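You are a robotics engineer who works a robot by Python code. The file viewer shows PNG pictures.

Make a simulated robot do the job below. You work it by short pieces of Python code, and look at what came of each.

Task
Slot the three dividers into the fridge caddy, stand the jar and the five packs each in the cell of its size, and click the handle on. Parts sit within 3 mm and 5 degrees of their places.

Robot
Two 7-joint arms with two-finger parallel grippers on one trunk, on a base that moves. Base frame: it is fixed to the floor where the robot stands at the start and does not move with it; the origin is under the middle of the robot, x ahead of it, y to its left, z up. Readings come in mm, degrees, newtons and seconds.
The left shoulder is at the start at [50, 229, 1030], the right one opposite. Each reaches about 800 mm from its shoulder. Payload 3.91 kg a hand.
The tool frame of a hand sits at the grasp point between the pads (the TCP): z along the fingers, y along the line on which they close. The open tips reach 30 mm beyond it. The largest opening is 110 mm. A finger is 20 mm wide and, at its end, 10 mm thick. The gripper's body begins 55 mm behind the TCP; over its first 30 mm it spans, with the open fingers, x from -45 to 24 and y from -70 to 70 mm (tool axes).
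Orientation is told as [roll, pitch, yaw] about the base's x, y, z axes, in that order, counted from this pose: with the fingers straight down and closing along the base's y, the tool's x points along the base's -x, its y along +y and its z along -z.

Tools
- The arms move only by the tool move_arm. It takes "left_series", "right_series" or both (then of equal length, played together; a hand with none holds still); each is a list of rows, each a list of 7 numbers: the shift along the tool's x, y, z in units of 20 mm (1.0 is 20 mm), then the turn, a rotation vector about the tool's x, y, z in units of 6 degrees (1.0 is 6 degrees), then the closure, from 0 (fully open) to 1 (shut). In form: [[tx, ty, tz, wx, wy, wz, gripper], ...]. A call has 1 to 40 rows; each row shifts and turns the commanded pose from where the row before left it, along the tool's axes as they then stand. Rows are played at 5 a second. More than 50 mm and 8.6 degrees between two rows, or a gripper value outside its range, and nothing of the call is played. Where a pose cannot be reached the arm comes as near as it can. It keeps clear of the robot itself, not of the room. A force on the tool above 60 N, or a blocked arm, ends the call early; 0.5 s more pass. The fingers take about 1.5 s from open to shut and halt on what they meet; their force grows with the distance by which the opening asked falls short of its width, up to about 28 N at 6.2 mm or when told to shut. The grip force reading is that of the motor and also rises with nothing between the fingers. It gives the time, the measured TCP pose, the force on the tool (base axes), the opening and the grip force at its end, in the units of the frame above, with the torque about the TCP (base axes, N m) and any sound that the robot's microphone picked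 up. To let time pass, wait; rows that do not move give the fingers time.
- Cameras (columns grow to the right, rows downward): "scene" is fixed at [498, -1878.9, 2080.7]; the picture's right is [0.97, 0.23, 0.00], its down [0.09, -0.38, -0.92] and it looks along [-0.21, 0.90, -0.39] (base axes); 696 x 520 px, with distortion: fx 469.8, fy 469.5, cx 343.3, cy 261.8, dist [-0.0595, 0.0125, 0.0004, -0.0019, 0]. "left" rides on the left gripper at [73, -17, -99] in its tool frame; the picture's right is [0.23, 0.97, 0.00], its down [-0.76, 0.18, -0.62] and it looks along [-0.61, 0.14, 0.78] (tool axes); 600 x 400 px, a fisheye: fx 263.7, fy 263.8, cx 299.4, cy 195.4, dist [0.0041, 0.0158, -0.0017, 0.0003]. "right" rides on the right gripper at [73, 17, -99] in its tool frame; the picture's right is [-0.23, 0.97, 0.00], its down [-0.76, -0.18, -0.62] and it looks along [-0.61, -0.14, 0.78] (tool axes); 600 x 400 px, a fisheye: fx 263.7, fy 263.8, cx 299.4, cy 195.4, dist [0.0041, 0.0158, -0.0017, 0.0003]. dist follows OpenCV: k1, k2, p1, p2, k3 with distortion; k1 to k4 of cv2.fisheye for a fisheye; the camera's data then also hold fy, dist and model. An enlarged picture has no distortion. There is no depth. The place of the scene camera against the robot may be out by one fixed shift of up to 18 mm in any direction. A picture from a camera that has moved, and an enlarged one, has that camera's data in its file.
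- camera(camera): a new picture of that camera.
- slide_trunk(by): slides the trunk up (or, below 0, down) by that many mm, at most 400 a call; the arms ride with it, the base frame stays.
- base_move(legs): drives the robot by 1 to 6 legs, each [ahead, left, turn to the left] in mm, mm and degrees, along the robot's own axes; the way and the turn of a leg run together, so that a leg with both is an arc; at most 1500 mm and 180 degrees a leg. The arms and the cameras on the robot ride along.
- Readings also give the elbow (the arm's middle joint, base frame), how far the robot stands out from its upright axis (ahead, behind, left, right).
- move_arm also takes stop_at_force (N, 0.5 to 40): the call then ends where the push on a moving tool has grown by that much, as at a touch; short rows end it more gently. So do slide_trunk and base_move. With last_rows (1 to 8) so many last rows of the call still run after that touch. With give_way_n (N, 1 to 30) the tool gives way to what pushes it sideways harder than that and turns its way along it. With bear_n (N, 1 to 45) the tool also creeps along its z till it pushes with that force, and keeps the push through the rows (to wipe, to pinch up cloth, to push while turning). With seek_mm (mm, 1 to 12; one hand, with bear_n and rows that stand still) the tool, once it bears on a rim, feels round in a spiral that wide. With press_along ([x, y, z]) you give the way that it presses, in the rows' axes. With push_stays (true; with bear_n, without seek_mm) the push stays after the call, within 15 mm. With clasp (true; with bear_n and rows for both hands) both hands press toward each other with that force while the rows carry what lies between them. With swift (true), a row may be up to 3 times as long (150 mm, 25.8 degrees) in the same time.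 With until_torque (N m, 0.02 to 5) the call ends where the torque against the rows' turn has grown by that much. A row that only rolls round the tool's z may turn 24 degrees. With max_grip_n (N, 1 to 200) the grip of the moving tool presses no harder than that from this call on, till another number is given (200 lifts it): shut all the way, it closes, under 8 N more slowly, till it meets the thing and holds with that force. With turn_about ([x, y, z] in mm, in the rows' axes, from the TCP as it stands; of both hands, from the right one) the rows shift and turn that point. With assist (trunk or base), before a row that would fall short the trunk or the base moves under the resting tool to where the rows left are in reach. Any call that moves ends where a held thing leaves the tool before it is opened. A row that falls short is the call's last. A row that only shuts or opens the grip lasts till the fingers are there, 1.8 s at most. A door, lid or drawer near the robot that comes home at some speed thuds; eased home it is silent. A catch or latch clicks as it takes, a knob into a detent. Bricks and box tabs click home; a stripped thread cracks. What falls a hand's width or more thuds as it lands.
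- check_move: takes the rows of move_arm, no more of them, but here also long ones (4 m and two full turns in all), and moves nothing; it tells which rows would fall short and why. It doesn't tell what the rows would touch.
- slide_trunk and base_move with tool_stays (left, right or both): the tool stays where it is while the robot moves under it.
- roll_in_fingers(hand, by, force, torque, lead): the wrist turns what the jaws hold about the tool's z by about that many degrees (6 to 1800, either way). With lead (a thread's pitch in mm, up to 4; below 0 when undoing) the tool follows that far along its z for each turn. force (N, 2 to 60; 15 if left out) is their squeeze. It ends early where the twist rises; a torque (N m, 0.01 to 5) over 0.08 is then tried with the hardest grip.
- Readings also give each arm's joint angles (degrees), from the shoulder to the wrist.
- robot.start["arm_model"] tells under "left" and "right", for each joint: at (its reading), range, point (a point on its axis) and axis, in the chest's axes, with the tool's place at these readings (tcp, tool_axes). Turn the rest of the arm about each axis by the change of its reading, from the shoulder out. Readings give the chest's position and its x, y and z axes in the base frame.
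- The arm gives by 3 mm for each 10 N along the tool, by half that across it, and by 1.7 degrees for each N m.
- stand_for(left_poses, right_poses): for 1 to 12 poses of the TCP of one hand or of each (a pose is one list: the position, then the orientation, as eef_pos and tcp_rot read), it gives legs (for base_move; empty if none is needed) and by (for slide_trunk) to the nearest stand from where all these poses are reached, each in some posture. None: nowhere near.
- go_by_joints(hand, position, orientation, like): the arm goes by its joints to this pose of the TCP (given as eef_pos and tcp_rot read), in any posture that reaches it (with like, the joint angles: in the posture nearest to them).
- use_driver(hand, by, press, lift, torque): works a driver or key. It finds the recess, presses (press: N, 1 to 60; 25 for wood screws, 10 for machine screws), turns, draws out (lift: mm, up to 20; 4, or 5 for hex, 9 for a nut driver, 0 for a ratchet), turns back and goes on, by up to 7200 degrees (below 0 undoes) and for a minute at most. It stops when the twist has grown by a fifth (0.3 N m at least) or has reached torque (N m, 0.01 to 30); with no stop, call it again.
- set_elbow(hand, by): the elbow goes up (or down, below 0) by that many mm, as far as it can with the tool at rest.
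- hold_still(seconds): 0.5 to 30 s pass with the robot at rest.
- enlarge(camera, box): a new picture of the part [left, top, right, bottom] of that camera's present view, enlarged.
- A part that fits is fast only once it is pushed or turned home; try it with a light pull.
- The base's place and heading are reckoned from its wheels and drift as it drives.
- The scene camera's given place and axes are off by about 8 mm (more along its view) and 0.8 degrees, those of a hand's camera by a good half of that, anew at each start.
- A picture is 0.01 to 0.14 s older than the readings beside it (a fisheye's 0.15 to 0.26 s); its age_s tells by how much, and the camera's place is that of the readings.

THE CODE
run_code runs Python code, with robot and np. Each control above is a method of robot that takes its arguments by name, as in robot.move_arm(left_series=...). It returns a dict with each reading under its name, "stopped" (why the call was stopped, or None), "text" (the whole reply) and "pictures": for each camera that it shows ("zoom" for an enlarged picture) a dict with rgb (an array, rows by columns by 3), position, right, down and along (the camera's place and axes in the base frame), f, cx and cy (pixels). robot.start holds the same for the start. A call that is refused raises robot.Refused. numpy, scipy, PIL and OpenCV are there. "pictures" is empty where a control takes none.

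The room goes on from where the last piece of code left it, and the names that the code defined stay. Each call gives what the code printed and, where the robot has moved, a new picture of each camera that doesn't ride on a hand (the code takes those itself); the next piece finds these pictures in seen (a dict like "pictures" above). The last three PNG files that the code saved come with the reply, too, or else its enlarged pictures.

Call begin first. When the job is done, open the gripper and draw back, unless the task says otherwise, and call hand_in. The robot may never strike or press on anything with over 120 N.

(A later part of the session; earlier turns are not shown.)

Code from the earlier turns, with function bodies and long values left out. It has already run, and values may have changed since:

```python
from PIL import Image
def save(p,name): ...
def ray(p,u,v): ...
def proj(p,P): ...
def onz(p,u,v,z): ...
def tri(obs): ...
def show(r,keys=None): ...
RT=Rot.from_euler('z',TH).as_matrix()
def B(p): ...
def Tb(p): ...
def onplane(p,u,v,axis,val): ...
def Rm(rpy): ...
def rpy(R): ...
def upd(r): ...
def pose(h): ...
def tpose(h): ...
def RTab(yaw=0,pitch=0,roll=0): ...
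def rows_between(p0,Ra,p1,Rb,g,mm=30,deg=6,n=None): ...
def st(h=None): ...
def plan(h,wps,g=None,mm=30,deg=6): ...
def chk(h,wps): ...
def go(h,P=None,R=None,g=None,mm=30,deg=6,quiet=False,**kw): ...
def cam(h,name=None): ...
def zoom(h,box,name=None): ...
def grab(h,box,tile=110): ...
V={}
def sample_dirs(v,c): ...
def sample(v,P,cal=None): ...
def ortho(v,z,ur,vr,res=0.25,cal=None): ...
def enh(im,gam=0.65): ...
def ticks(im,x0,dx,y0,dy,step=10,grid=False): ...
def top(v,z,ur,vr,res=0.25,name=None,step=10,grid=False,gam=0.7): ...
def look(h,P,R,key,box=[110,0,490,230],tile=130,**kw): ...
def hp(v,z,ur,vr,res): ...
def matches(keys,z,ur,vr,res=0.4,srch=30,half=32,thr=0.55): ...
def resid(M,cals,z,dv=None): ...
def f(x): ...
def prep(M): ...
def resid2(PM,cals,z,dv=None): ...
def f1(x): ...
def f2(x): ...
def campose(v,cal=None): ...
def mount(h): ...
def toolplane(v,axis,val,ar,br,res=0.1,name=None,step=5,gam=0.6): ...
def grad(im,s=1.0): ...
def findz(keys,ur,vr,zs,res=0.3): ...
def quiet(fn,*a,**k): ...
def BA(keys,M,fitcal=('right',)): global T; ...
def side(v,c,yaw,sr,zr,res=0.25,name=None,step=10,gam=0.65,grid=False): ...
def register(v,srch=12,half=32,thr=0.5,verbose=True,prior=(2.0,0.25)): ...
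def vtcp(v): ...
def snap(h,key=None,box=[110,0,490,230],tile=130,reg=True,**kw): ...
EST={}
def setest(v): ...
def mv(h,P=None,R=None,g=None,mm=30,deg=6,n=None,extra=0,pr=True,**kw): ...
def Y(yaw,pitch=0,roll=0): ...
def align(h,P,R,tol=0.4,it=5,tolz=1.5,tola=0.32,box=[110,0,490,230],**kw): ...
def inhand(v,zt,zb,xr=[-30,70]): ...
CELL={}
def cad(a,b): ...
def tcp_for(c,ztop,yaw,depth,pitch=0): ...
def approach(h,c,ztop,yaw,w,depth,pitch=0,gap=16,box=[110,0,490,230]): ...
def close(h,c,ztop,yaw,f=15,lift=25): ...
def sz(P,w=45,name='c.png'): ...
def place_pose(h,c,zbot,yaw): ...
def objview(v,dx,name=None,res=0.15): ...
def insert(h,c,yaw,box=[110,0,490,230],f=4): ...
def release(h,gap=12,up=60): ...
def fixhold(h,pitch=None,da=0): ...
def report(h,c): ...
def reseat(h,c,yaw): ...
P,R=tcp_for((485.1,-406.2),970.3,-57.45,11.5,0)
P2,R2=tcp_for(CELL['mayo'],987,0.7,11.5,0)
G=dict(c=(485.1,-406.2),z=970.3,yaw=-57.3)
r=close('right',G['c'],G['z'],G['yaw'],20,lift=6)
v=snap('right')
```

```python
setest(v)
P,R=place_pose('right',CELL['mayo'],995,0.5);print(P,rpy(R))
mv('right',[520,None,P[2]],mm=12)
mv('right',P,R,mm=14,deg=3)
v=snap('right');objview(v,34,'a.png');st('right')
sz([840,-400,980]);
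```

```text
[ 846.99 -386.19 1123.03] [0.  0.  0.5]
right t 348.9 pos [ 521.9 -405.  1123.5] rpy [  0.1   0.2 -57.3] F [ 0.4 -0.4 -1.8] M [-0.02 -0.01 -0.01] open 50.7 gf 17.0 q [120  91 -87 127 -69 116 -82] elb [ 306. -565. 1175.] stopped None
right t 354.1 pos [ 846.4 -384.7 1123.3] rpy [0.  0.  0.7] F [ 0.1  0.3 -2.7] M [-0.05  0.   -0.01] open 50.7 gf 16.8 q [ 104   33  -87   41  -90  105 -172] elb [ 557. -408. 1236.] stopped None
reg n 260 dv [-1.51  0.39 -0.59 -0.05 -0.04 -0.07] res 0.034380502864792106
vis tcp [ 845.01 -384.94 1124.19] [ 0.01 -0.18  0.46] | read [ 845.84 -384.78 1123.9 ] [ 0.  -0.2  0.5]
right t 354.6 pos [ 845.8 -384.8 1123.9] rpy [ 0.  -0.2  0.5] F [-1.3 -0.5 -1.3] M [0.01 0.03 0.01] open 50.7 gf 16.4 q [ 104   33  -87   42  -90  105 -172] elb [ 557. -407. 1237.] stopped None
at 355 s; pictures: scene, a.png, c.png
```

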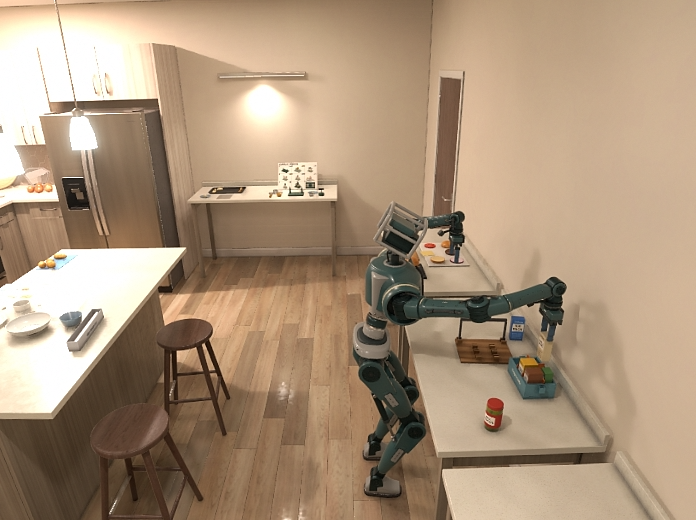

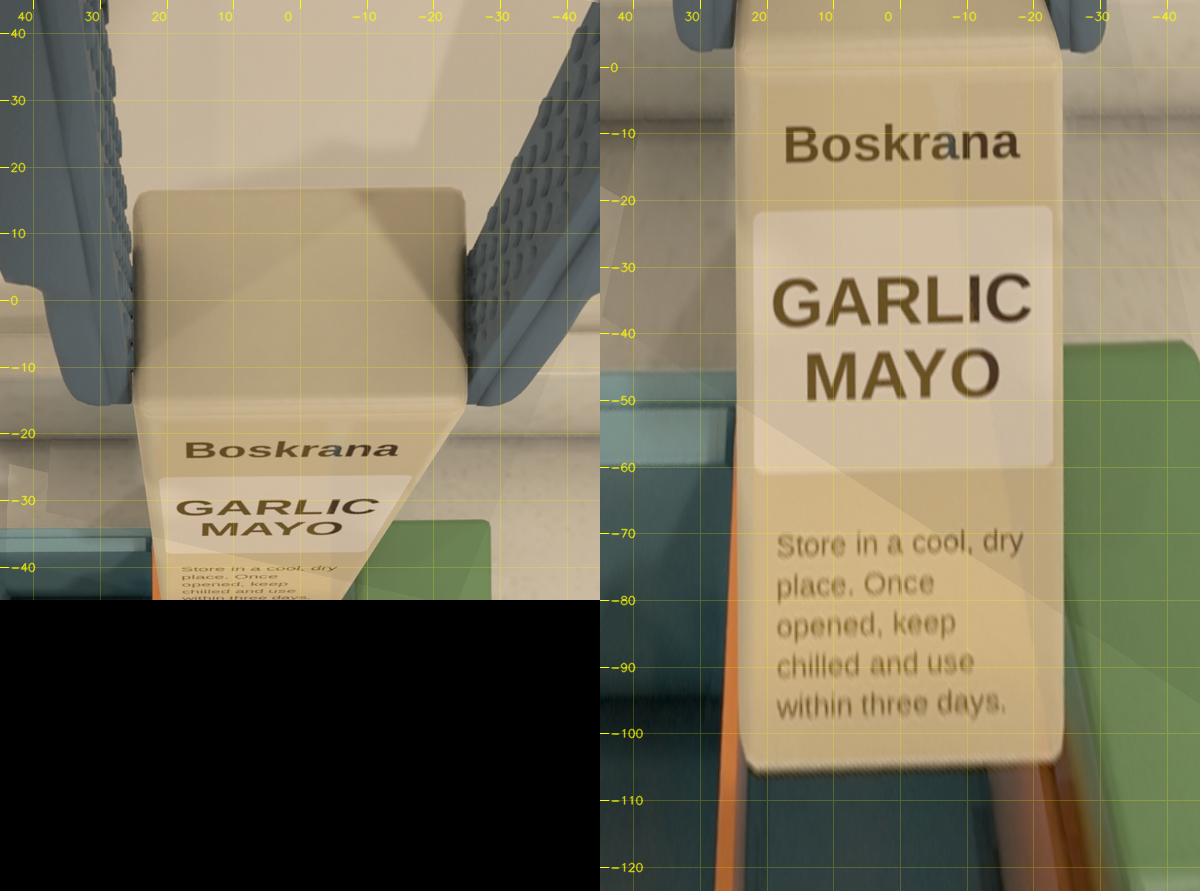

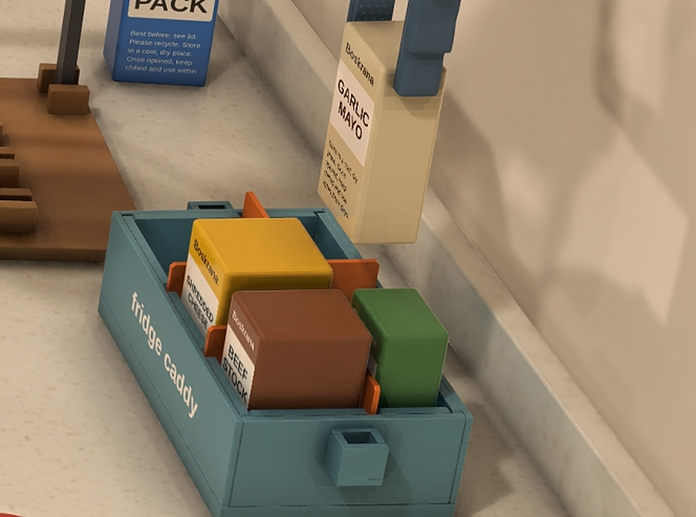

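```python
setest(v)
c=CELL['mayo'];h='right'
P,R=place_pose(h,c,985,0.0);mv(h,P,R,mm=6,extra=1)
v=align(h,P,R,tol=1.0,tola=0.4)
ok=True
for zb in (956,925,888,879.6):
    P,R=place_pose(h,c,zb,0.0)
    r=mv(h,P,R,mm=3 if zb>880 else 1.5,stop_at_force=3.5,extra=1)
    if r['stopped']: print('STOPPED');break
    v=align(h,P,R,tol=0.8,tola=0.5,tolz=1.5 if zb>880 else 0.7,it=3)
v=report(h,c)
save(v['full'],'b.png');sz([840,-400,970],25);
```

```text
right t 355.4 pos [ 847.8 -384.6 1111.2] rpy [-0.1  0.3  0.1] F [-0.2 -0.4 -1.2] M [0.01 0.01 0.01] open 50.7 gf 17.3 q [ 102   33  -87   41  -90  104 -172] elb [ 558. -406. 1230.] stopped None
align err [-0.76 -1.11  0.51] [-0.04 -0.33  0.04]
align err [-0.01  0.32  0.79] [-0.05 -0.34  0.06]
right t 359.7 pos [ 849.3 -386.3 1085.2] rpy [-0.1 -0.2  0.1] F [-0.1  0.5 -0.8] M [0.02 0.04 0.02] open 50.7 gf 16.3 q [ 100   35  -87   45  -90  101 -170] elb [ 554. -416. 1213.] stopped None
align err [-0.46  0.28 -0.78] [-0.04  0.14  0.05]
right t 362.9 pos [ 848.8 -388.  1052.3] rpy [-0.1 -0.2  0.1] F [-0.3  0.3 -2.7] M [ 0.01 -0.02  0.03] open 50.7 gf 16.8 q [  97   37  -87   48  -90   98 -169] elb [ 553. -422. 1203.] stopped None
align err [ 0.02  1.41 -0.41] [-0.03  0.14  0.04]
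align err [-0.07  0.62  0.23] [-0.03  0.16  0.05]
right t 367.3 pos [ 847.8 -386.9 1016.6] rpy [-0.1 -0.2  0.1] F [-0.7 -0.2 -1.6] M [ 0.02  0.01 -0.01] open 50.7 gf 16.4 q [  93   38  -88   50  -91   94 -168] elb [ 550. -429. 1183.] stopped None
align err [-0.31  0.41 -0.72] [-0.03  0.15  0.04]
right t 369.6 pos [ 848.1 -385.4 1005.5] rpy [-0.3  0.1  0.4] F [-0.   0.3 -1.8] M [0.   0.01 0.  ] open 50.7 gf 17.0 q [  92   37  -88   50  -91   94 -168] elb [ 554. -430. 1182.] stopped None
align err [-0.39 -0.58  0.42] [ 0.21 -0.11 -0.21]
reg n 89 dv [-0.58  1.65 -0.16  0.05  0.06 -0.14] res 0.03146131272323771
vis tcp [ 847.46 -385.43 1007.3 ] [-0.22  0.12  0.22] | read [ 848.17 -385.35 1005.5 ] [-0.3  0.1  0.4]
top [ 847.88 -385.5   987.86] bottom [ 847.65 -385.92  879.26] cell [ 847.45 -386.18]
right t 370.6 pos [ 848.2 -385.3 1005.5] rpy [-0.3  0.1  0.4] F [ 0.2  0.4 -1.8] M [0.03 0.   0.02] open 50.7 gf 16.5 q [  92   37  -88   50  -91   94 -168] elb [ 554. -430. 1182.] stopped None
at 371 s; pictures: scene, b.png, c.png
```

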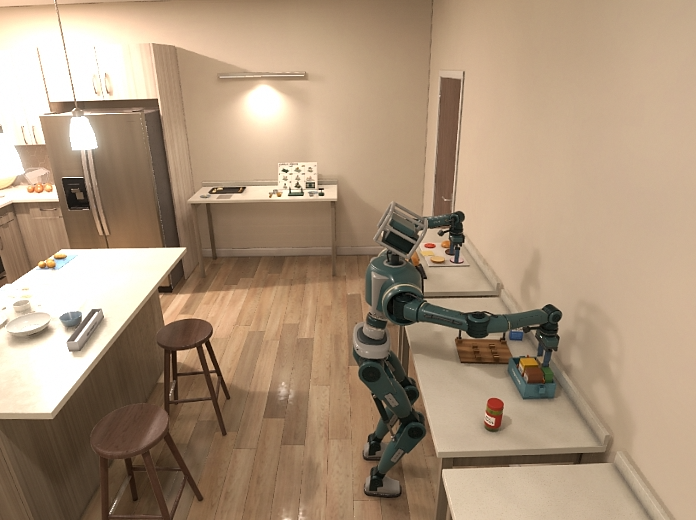

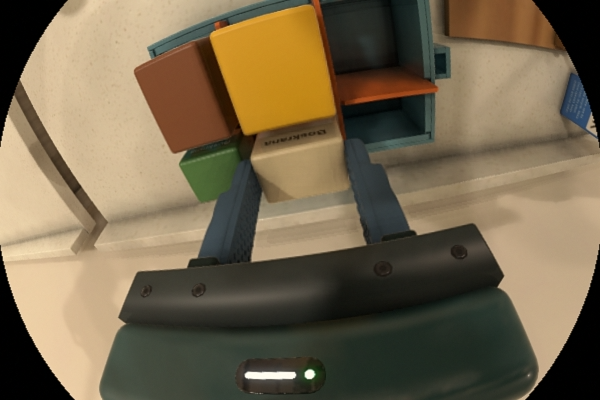

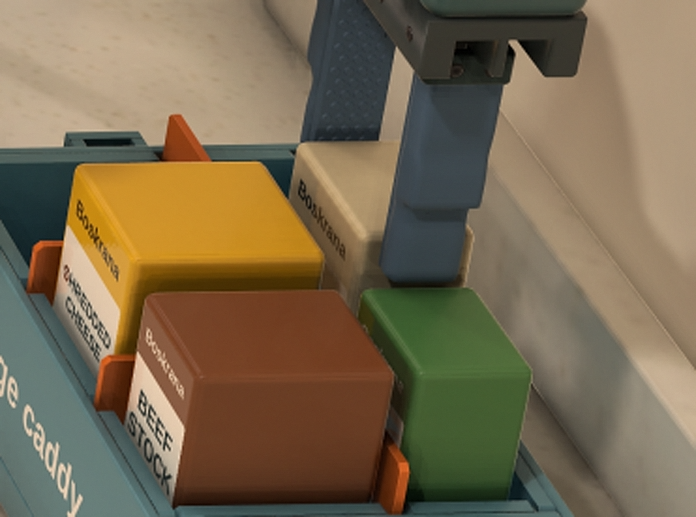

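```python
release('right',gap=5.5,up=70)
mv('right',[815,-380,1085],Y(-15,8),g=0,extra=2)
va=snap('right','cad4',tile=115);setest(va)
top(va,982,[740,890],[-500,-260],0.2,'a.png',10,False)
b=[top(V[k],974,[835,910],[-62,13],0.125,None,5,True) for k in ('l2','l5')];Image.fromarray(np.hstack(b)).save('b.png')
for pt in (0,-10,-15):
    P,R=tcp_for((872,-24),974,-7,22,pt);P2,R2=tcp_for(CELL['ice'],991,-89.3,22,pt)
    print(pt);chk('right',[(P+[-100,0,130],RT@R),(P+[0,0,40],RT@R),(P,RT@R),(P+[0,0,140],RT@R),(P2+[0,0,120],RT@R2),(P2,RT@R2)])
```

```text
right t 371.9 pos [ 848.2 -385.2 1005.5] rpy [-0.3  0.1  0.4] F [ 0.6 -0.   0.5] M [0.02 0.01 0.  ] open 56.7 gf 0.1 q [  92   37  -88   50  -91   94 -168] elb [ 550. -428. 1179.] stopped None
right t 374.4 pos [ 849.2 -385.2 1076.6] rpy [-0.3  0.1  0.4] F [-0.1 -0.5 -0.1] M [ 0.01 -0.02 -0.01] open 56.7 gf 0.2 q [  99   35  -87   45  -91  101 -170] elb [ 558. -415. 1211.] stopped None
right t 375.6 pos [ 818.  -380.4 1085.6] rpy [ -0.1   7.9 -14.7] F [0.1 0.7 0.3] M [-0.01  0.02 -0.01] open 110.0 gf 0.1 q [  99   37  -86   49  -87  109 -153] elb [ 549. -425. 1212.] stopped None
reg n 325 dv [-1.38  0.59 -0.5   0.04 -0.06 -0.12] res 0.03547150028845181
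vis tcp [ 814.88 -380.53 1085.05] [  0.09   7.96 -14.8 ] | read [ 818.08 -380.43 1085.8 ] [  0.1   7.8 -14.6]
0
right hand would fall short: row 6, 7, 8, 9, 10 (row 6: the arm is stretched; short by 20.0 mm and 0.0 degrees; another posture of the arm reaches the last pose; with assist the robot looks for a place from which the rows are in reach)
-10
every row is in reach
-15
every row is in reach
at 376 s; pictures: scene, a.png, b.png
```

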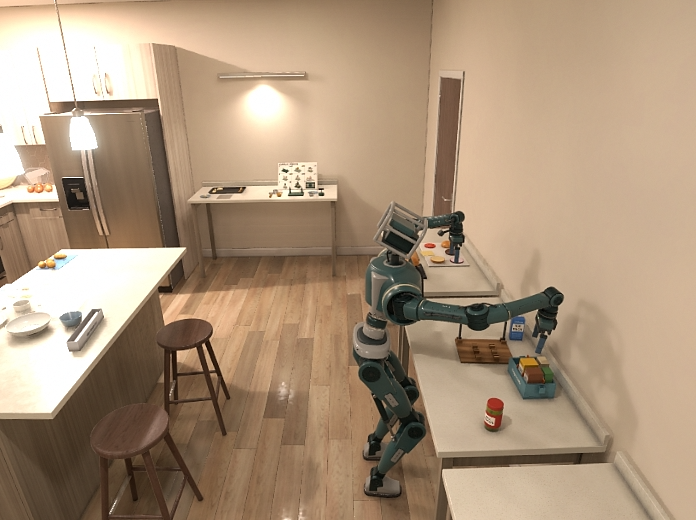

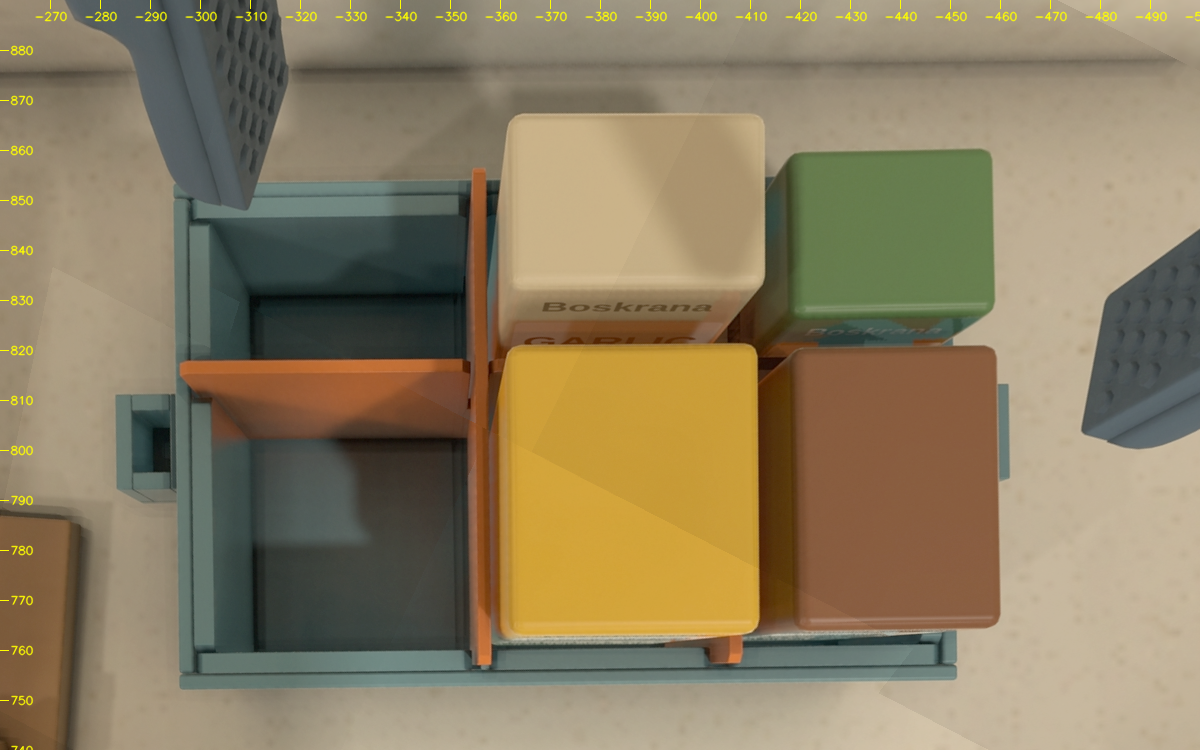

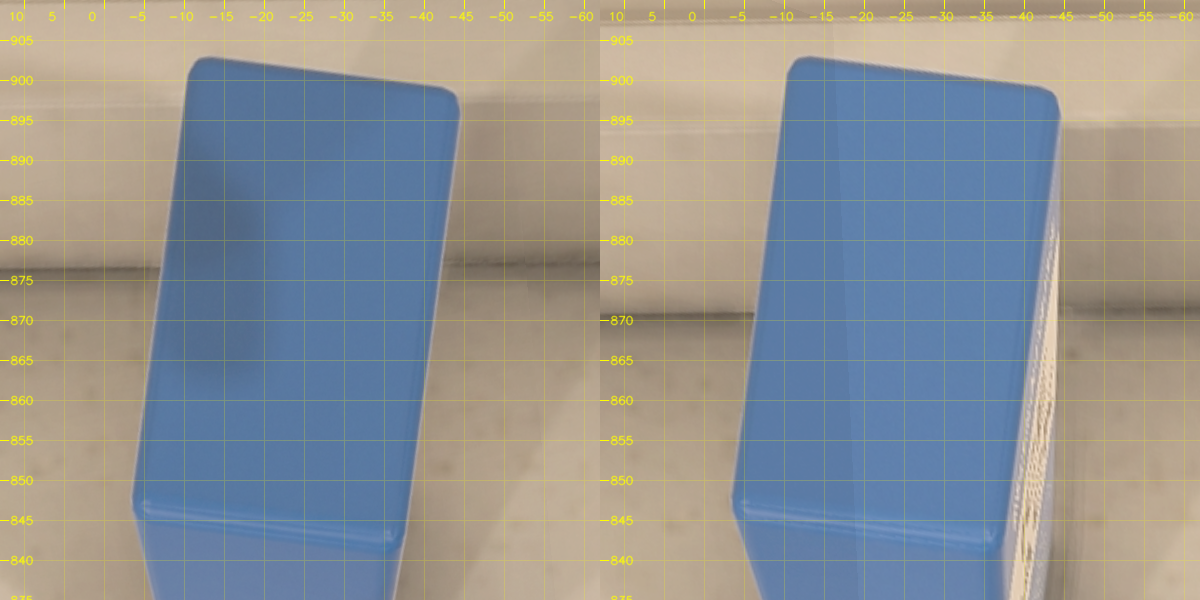

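```python
G=dict(c=(872.1,-24.1),z=974.5,yaw=-7.3)
mv('right',[790,-200,1100],Y(-7.3,-12),g=0.53)
mv('right',[868,-24,1080],Y(-7.3,-12))
v=approach('right',G['c'],G['z'],G['yaw'],34.5,25,-12)
save(v['full'],'b.png');sz([860,-24,990],45);
```

```text
right t 378.0 pos [ 788.6 -198.4 1098.8] rpy [ -0.1 -12.   -7.2] F [-0.2 -0.3 -0.1] M [ 0.03 -0.02 -0.04] open 54.0 gf 0.0 q [ 100   34  -85   86  -92   95 -122] elb [ 556. -413. 1222.] stopped None
right t 379.9 pos [ 870.4  -22.6 1079.2] rpy [ -0.3 -11.7  -7.2] F [-0.3  0.1  0. ] M [-0.03  0.01 -0.05] open 51.9 gf 0.1 q [  99   -8  -87   33  -95   91 -133] elb [ 594. -196. 1220.] stopped None
grasp at [868.33 -23.62 980.92]
right t 380.9 pos [ 868.9  -22.5 1017.4] rpy [ -0.4 -11.8  -7.2] F [ 0.7 -0.8  1.1] M [0.04 0.01 0.  ] open 49.9 gf 0.0 q [  93   -5  -90   39  -98   85 -129] elb [ 602. -209. 1190.] stopped None
align err [-1.49  0.41  0.54] [ 0.28 -0.18  0.03]
right t 383.3 pos [867.4 -22.9 979.7] rpy [  0.  -12.   -7.2] F [ 0.5 -0.6  0.5] M [0.02 0.01 0.03] open 49.9 gf 0.1 q [  90   -4  -91   41  -99   82 -127] elb [ 602. -215. 1170.] stopped None
align err [0.24 0.53 0.27] [0.01 0.07 0.06]
at 384 s; pictures: scene, b.png, c.png
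```

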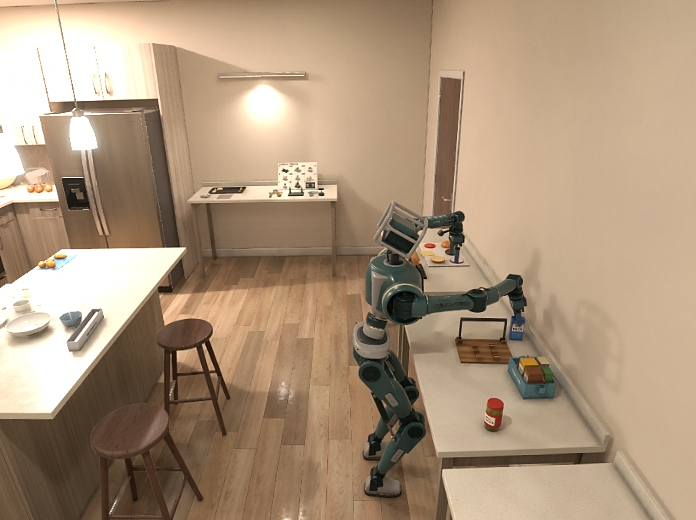

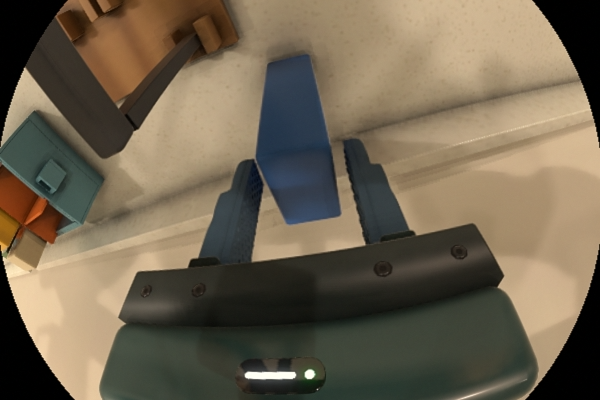

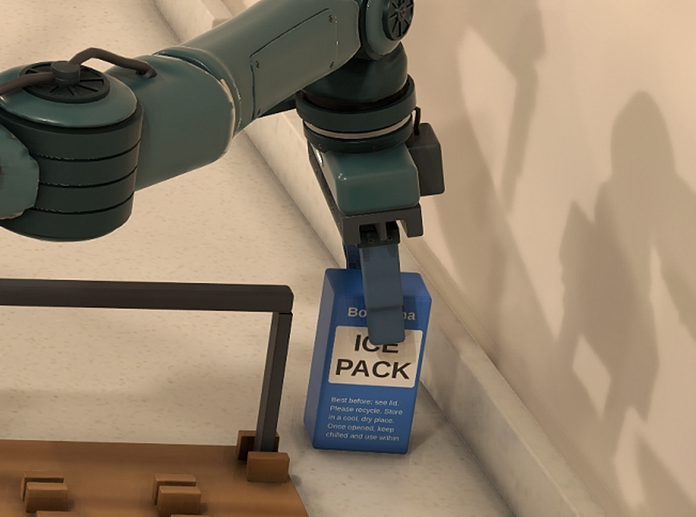

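```python
r=close('right',G['c'],G['z'],G['yaw'],20);fixhold('right')
P,R=place_pose('right',CELL['ice'],1000,-89.3);print(P,rpy(R))
mv('right',[865,-30,1080],mm=12)
mv('right',[855,-150,P[2]+8],mm=15)
mv('right',P,R,mm=15,deg=4)
v=snap('right');objview(v,58.5,'a.png');st('right')
sz([840,-360,990]);
```

```text
right t 386.1 pos [867.3 -22.8 981.7] rpy [  0.  -12.   -7.2] F [ 0.   0.1 -0.2] M [-0.02 -0.01  0.06] open 34.8 gf 17.2 q [  90   -4  -91   41  -99   82 -127] elb [ 602. -215. 1170.] stopped None
[-2.6   0.    6.84] 112.79734377571037
right t 388.0 pos [ 868.9  -22.1 1004.7] rpy [  0.  -12.   -7.2] F [-0.1  0.  -1.5] M [0.04 0.02 0.02] open 34.8 gf 16.3 q [  92   -4  -90   40  -98   84 -128] elb [ 598. -215. 1184.] stopped None
[ 846.61 -319.66 1118.95] [  0.   -12.07 -89.3 ]
right t 389.9 pos [ 864.1  -28.4 1080.5] rpy [  0.  -12.   -7.2] F [ 0.2  0.1 -1. ] M [-0.02  0.    0.02] open 34.8 gf 15.9 q [  99   -4  -87   39  -95   91 -130] elb [ 599. -215. 1221.] stopped None
right t 392.1 pos [ 854.5 -148.9 1126.5] rpy [  0.1 -12.   -7.2] F [-0.3  0.2 -1.8] M [-0.03  0.01 -0.01] open 34.8 gf 16.6 q [ 103   17  -86   58  -93   96 -132] elb [ 590. -327. 1243.] stopped None
right t 396.6 pos [ 846.6 -319.4 1118.8] rpy [ -0.2 -11.9 -89.2] F [-0.4  0.7 -2.7] M [-0.04 -0.    0.  ] open 34.8 gf 16.7 q [104  27 -90  51 -96 107 -70] elb [ 573. -381. 1242.] stopped None
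reg n 388 dv [-1.03 -0.2  -0.02 -0.    0.09 -0.15] res 0.038985204870215284
vis tcp [ 845.25 -319.85 1118.36] [ -0.14 -11.98 -89.36] | read [ 846.58 -319.22 1118.7 ] [  0.  -12.1 -89.2]
right t 397.1 pos [ 846.6 -319.2 1118.7] rpy [  0.  -12.1 -89.2] F [ 0.  -0.7 -2.2] M [0.   0.01 0.03] open 34.8 gf 16.8 q [104  27 -90  51 -96 107 -70] elb [ 573. -381. 1242.] stopped None
at 397 s; pictures: scene, a.png, c.png
```

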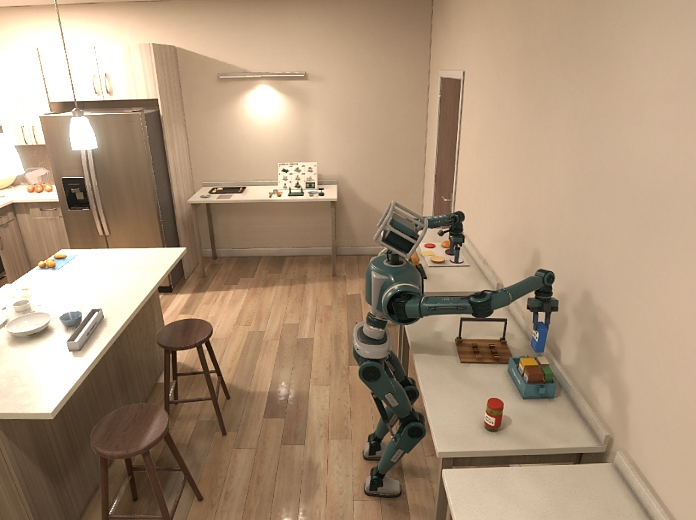

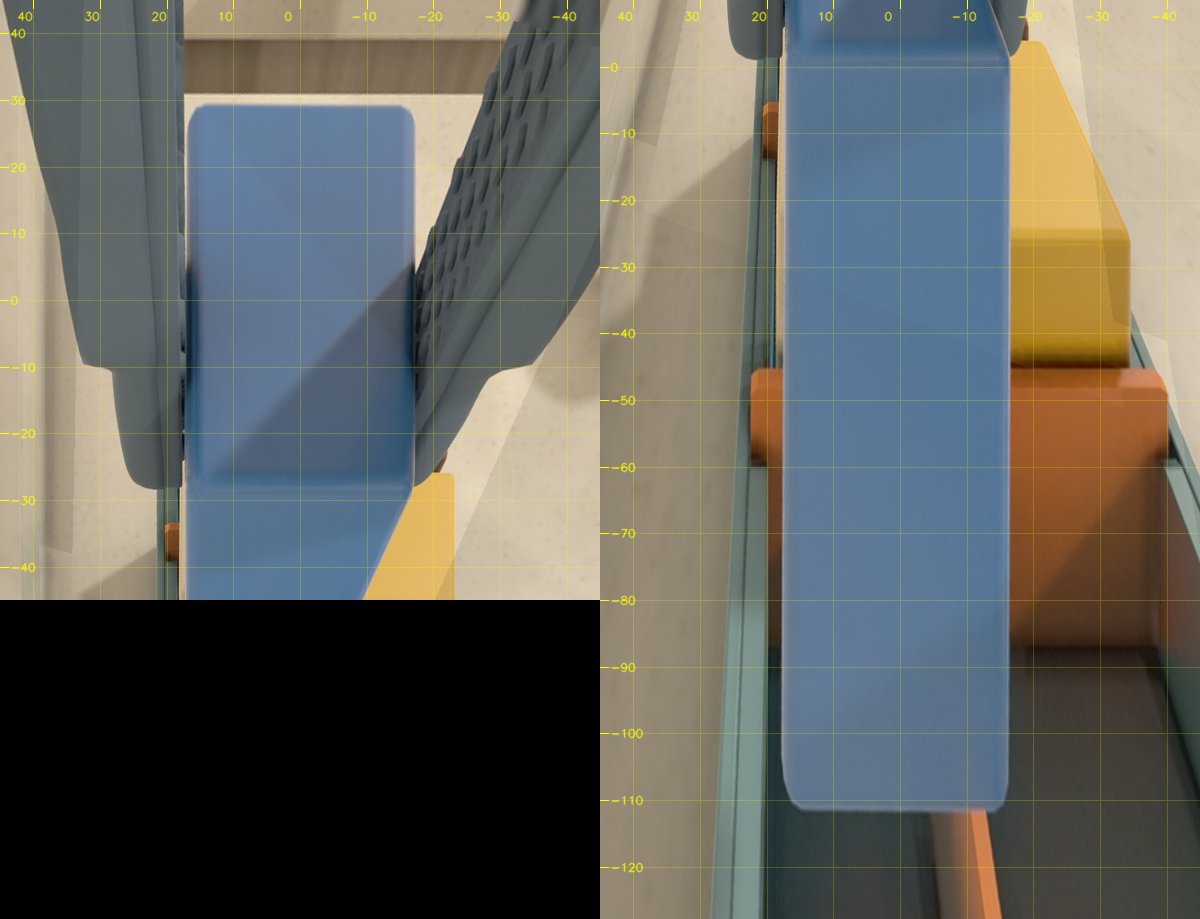

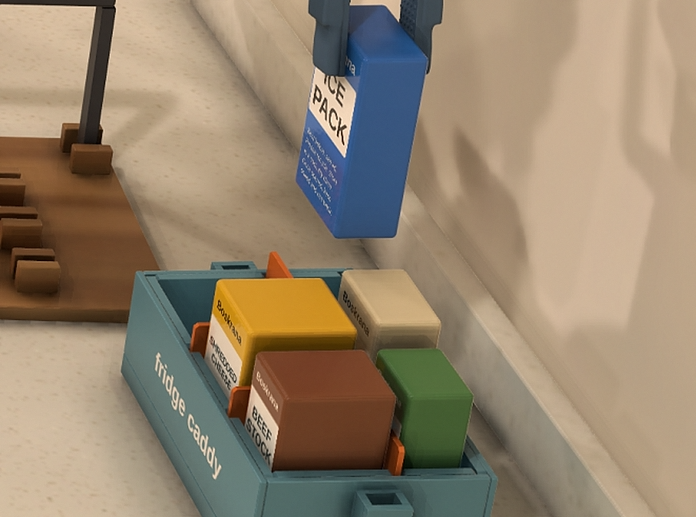

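```python
setest(v);fixhold('right',da=0.3)
v=insert('right',CELL['ice']+[0.2,0],-89.3)
save(v['full'],'b.png');sz([830,-360,950]);
```

```text
align err [-0.05  0.82 -0.53] [-0.09 -0.14  0.05]
align err [-0.19 -0.24  0.3 ] [-0.09 -0.14  0.02]
right t 402.7 pos [ 848.5 -318.4 1044.1] rpy [  0.4 -12.  -89.3] F [ 0.2  0.8 -2.4] M [-0.02 -0.01  0.03] open 34.8 gf 16.4 q [ 97  30 -91  57 -98 100 -66] elb [ 570. -394. 1205.] stopped None
align err [ 0.06  0.16 -0.79] [-0.09  0.33  0.03]
right t 406.3 pos [ 847.7 -319.  1006.9] rpy [  0.  -12.1 -89.3] F [-0.   0.4 -2.1] M [0.03 0.01 0.04] open 34.8 gf 16.6 q [ 93  30 -92  57 -98  96 -65] elb [ 571. -394. 1186.] stopped None
align err [-0.32  0.19 -0.41] [0.14 0.01 0.08]
** estimate reset; wanted [ 846.81 -319.36  992.45]
right t 409.3 pos [ 847.6 -318.8  997.2] rpy [ -0.  -12.2 -89.2] F [ 0.4 -0.8 -2.4] M [ 0.01 -0.03  0.  ] open 34.8 gf 16.9 q [ 92  30 -92  58 -99  95 -64] elb [ 569. -395. 1183.] stopped stopped in row 10 (right hand): the force on the tool changed by as much as was asked; the commanded pose now lies on the row's line, as far along as the tool got
reg n 158 dv [ 0.33 -0.63 -0.35 -0.17  0.08 -0.06] res 0.033864276174540464
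vis tcp [ 846.71 -319.04  996.87] [ -0.   -12.21 -89.37] | read [ 847.67 -318.97  997.2 ] [  0.  -12.1 -89.3]
top [ 846.76 -323.32  990.73] bottom [ 846.76 -323.59  877.93] cell [ 846.86 -323.64]
right t 409.8 pos [ 847.7 -319.   997.2] rpy [  0.  -12.1 -89.3] F [-0.2  0.6 -2.4] M [-0.01 -0.02 -0.01] open 34.8 gf 17.0 q [ 92  30 -92  58 -99  95 -64] elb [ 569. -395. 1183.] stopped None
at 410 s; pictures: scene, b.png, c.png
```

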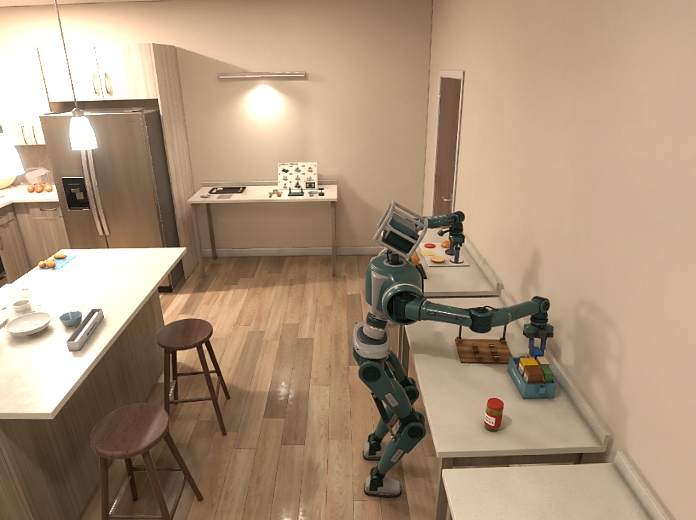

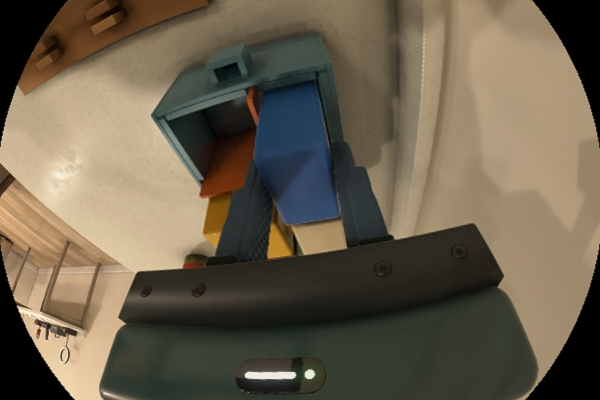

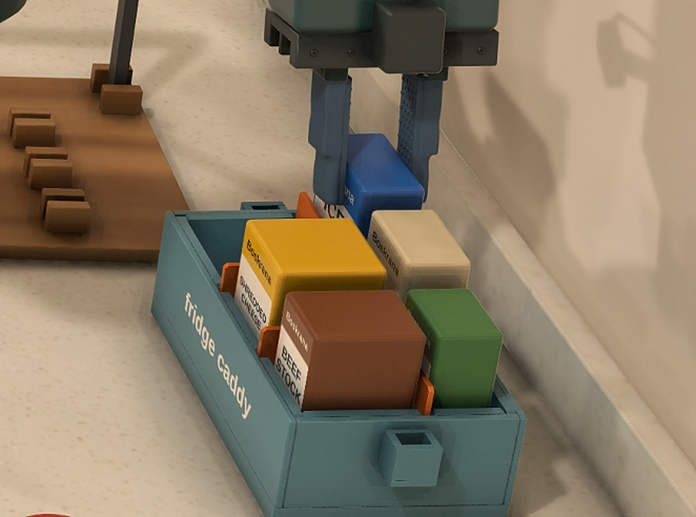

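```python
p=EST['right'][0]
mv('right',[None,None,p[2]-1],extra=3)
release('right',gap=10,up=80)
mv('right',[830,-340,1085],Y(-45,8),g=0,extra=2)
va=snap('right','cad5',tile=115);setest(va)
a=top(va,990.7,[750,875],[-400,-275],0.2,None,10,True);b=top(va,981,[750,875],[-400,-275],0.2,None,10,True)
Image.fromarray(np.hstack([a,b])).save('a.png')
P,R=tcp_for((587,-622),972.5,-45,18,0);P2,R2=tcp_for(CELL['jar'],989,-44.3,18,0)
c=chk('right',[(np.array([610,-590,1080]),RTab(-45,8)),(P+[0,0,40],RT@R),(P,RT@R),(P+[0,0,140],RT@R),(P2+[0,0,125],RT@R2),(P2,RT@R2)])
if 'every' in c['text']:
    mv('right',[610,-590,1080],Y(-45,8));v1=snap('right');setest(v1)
    mv('right',[587,-622,1030],Y(-45,0));v2=snap('right');setest(v2)
    Image.fromarray(np.hstack([top(x,972.5,[550,625],[-660,-585],0.125,None,5,True) for x in (v1,v2)])).save('b.png')
    side(V['c1'] if False else V['c8'],[587,-622],14,[-45,45],[850,990],0.2,'c.png',grid=True)
```

```text
right t 410.7 pos [ 847.2 -317.6  995.8] rpy [  0.  -12.1 -89.3] F [-0.4 -0.6  0.4] M [-0.05  0.   -0.01] open 34.8 gf 16.7 q [ 92  30 -92  58 -99  95 -64] elb [ 573. -394. 1180.] stopped None
right t 411.9 pos [ 848.4 -317.5  996. ] rpy [  0.2 -12.1 -89.2] F [-0.7 -0.5  0.4] M [ 0.02 -0.03 -0.01] open 44.9 gf 0.1 q [ 92  30 -92  58 -99  95 -64] elb [ 573. -394. 1180.] stopped None
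right t 414.7 pos [ 847.1 -317.  1077.1] rpy [  0.1 -12.1 -89.2] F [ 0.2  0.7 -0.7] M [ 0.    0.   -0.01] open 44.9 gf 0.0 q [100  29 -90  54 -97 103 -67] elb [ 572. -387. 1217.] stopped None
** estimate reset; wanted [ 830. -340. 1085.]
right t 416.9 pos [ 832.4 -336.8 1085.5] rpy [ -0.1   8.1 -44.7] F [ 0.1 -0.  -0.4] M [0.01 0.02 0.02] open 110.1 gf 0.1 q [  98   33  -84   47  -85  106 -119] elb [ 563. -410. 1211.] stopped None
reg n 326 dv [-0.97 -0.18  0.37  0.05 -0.05 -0.01] res 0.039447928660024445
vis tcp [ 830.35 -338.21 1084.62] [  0.02   8.08 -44.84] | read [ 832.3  -336.96 1085.5 ] [ -0.    8.2 -44.7]
every row is in reach
right t 420.2 pos [ 611.8 -588.9 1080.7] rpy [  0.1   8.1 -44.7] F [-0.3 -0.3 -0.1] M [-0.01  0.02  0.  ] open 110.1 gf 0.1 q [  96   84  -79   79  -87  113 -139] elb [ 349. -562. 1181.] stopped None
reg n 358 dv [-0.53  0.89 -0.99  0.04  0.01 -0.22] res 0.04121976595649812
vis tcp [ 610.38 -588.75 1080.96] [ -0.     8.08 -44.89] | read [ 612.15 -588.65 1080.7 ] [  0.    8.2 -44.8]
right t 421.8 pos [ 588.4 -624.4 1029.6] rpy [ -0.1  -0.1 -44.8] F [ 0.1 -0.2  0.4] M [0.   0.05 0.  ] open 110.1 gf 0.1 q [  90   93  -82   86  -91   99 -142] elb [ 299. -565. 1171.] stopped None
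reg n 249 dv [-1.08  1.96 -1.21  0.01  0.02 -0.16] res 0.043134014396230214
vis tcp [ 587.56 -623.1  1029.61] [ -0.11  -0.11 -44.96] | read [ 588.02 -624.58 1029.7 ] [ -0.1   0.  -44.9]
at 422 s; pictures: scene, a.png, b.png, c.png
```

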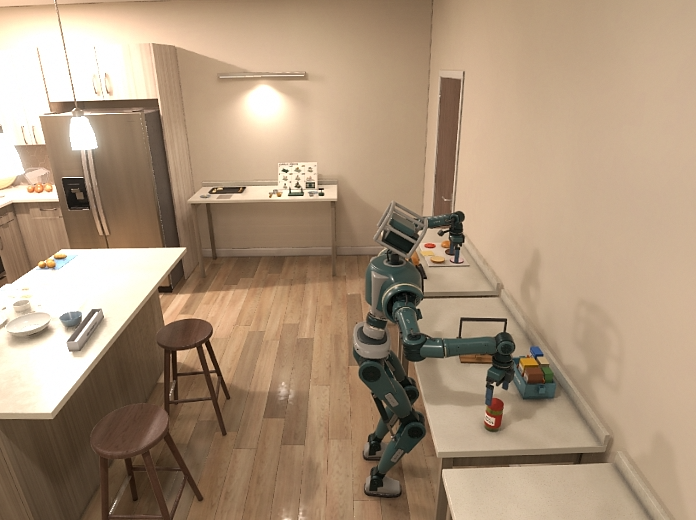

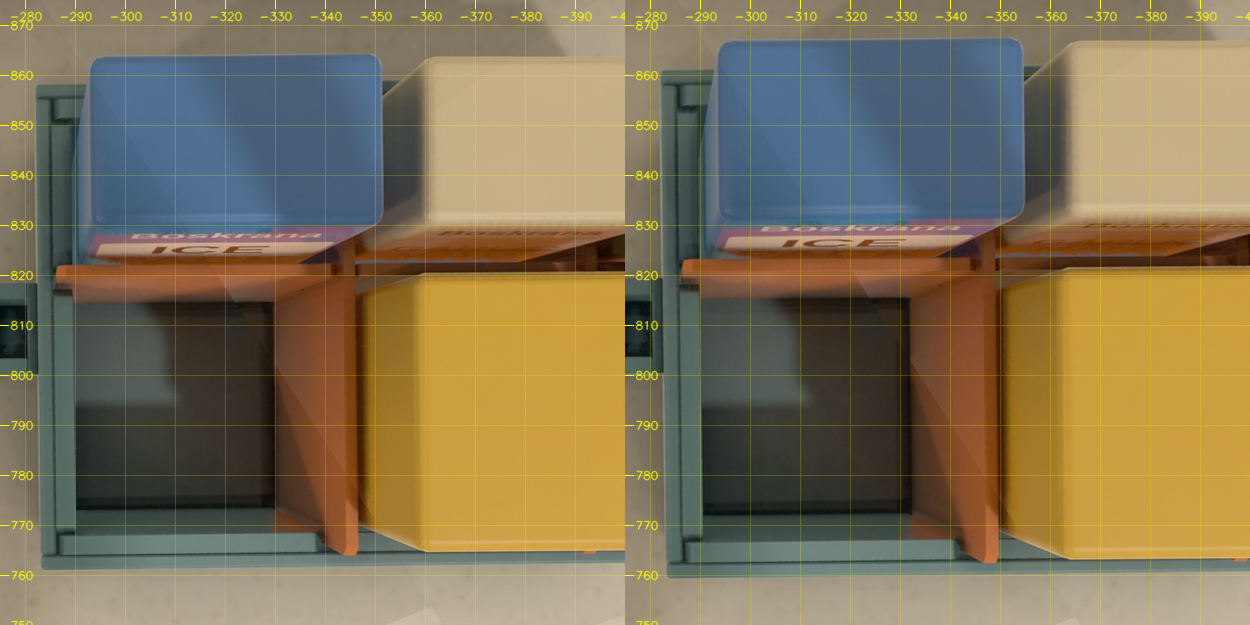

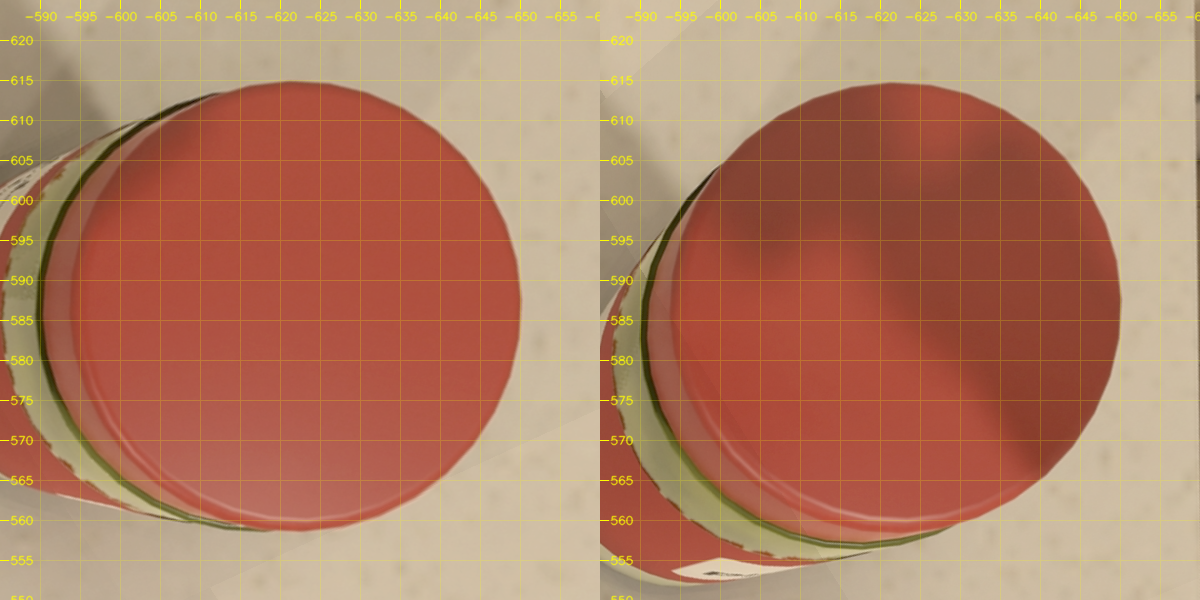

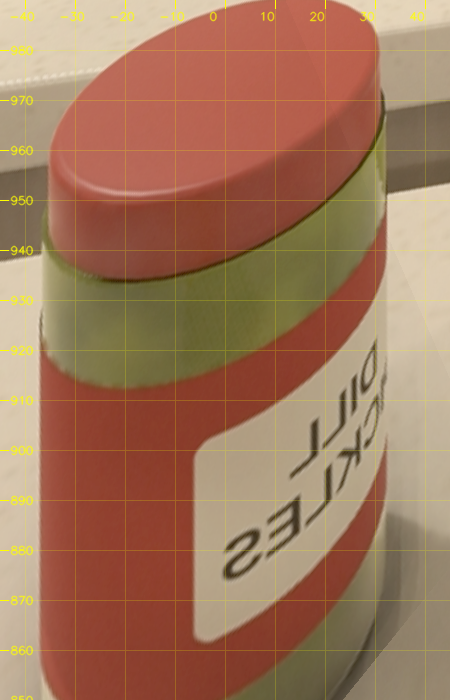

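```python
G=dict(c=(586.7,-621.9),z=972.5,yaw=-45)
v=approach('right',G['c'],G['z'],G['yaw'],58.5,23,0)
save(v['full'],'d.png')
r=close('right',G['c'],G['z'],G['yaw'],24,lift=8);fixhold('right',0)
upd(robot.hold_still(seconds=1.5))
v=snap('right');objview(v,58.5,'a.png');st('right')
sz([587,-622,940],35);
```

```text
grasp at [ 586.7 -621.9  979.5]
right t 423.3 pos [ 588.1 -623.9 1014.1] rpy [ -0.2  -0.1 -44.9] F [ 0.8 -0.3  1.2] M [-0.05 -0.01  0.02] open 82.1 gf 0.0 q [  89   94  -83   87  -90   96 -142] elb [ 295. -564. 1174.] stopped None
align err [ 0.16 -0.18  0.14] [ 0.17 -0.09  0.1 ]
right t 425.8 pos [ 587.4 -622.8  980.7] rpy [  0.3   0.1 -44.8] F [ 0.1 -0.6 -0.1] M [-0.04  0.02 -0.01] open 74.0 gf 0.0 q [  85   94  -86   86  -89   89 -142] elb [ 296. -565. 1171.] stopped None
align err [0.08 0.22 0.11] [-0.3  -0.06  0.1 ]
right t 428.4 pos [ 587.5 -622.7  980.5] rpy [  0.2   0.1 -44.8] F [ 0.7  0.8 -0.2] M [ 0.03 -0.01 -0.01] open 58.2 gf 21.8 q [  85   94  -86   87  -89   89 -142] elb [ 296. -565. 1171.] stopped None
[0.06 0.   6.89] 110.79734377571037
right t 429.7 pos [ 588.8 -623.3  987.6] rpy [  0.2   0.1 -44.8] F [-0.2  0.7 -2.2] M [ 0.01 -0.   -0.03] open 58.2 gf 21.7 q [  86   94  -85   86  -90   91 -142] elb [ 295. -566. 1173.] stopped None
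reg n 212 dv [-0.11  1.27 -0.13  0.01 -0.03 -0.08] res 0.032157626964760766
vis tcp [ 587.51 -622.6   987.32] [  0.15   0.28 -45.1 ] | read [ 588.84 -623.34  987.5 ] [  0.2   0.1 -44.8]
right t 431.7 pos [ 588.8 -623.3  987.5] rpy [  0.2   0.1 -44.8] F [ 0.2  0.8 -3.1] M [ 0.04 -0.01 -0.02] open 58.2 gf 21.9 q [  86   94  -85   86  -90   91 -142] elb [ 295. -566. 1173.] stopped None
at 432 s; pictures: scene, d.png, a.png, c.png
```

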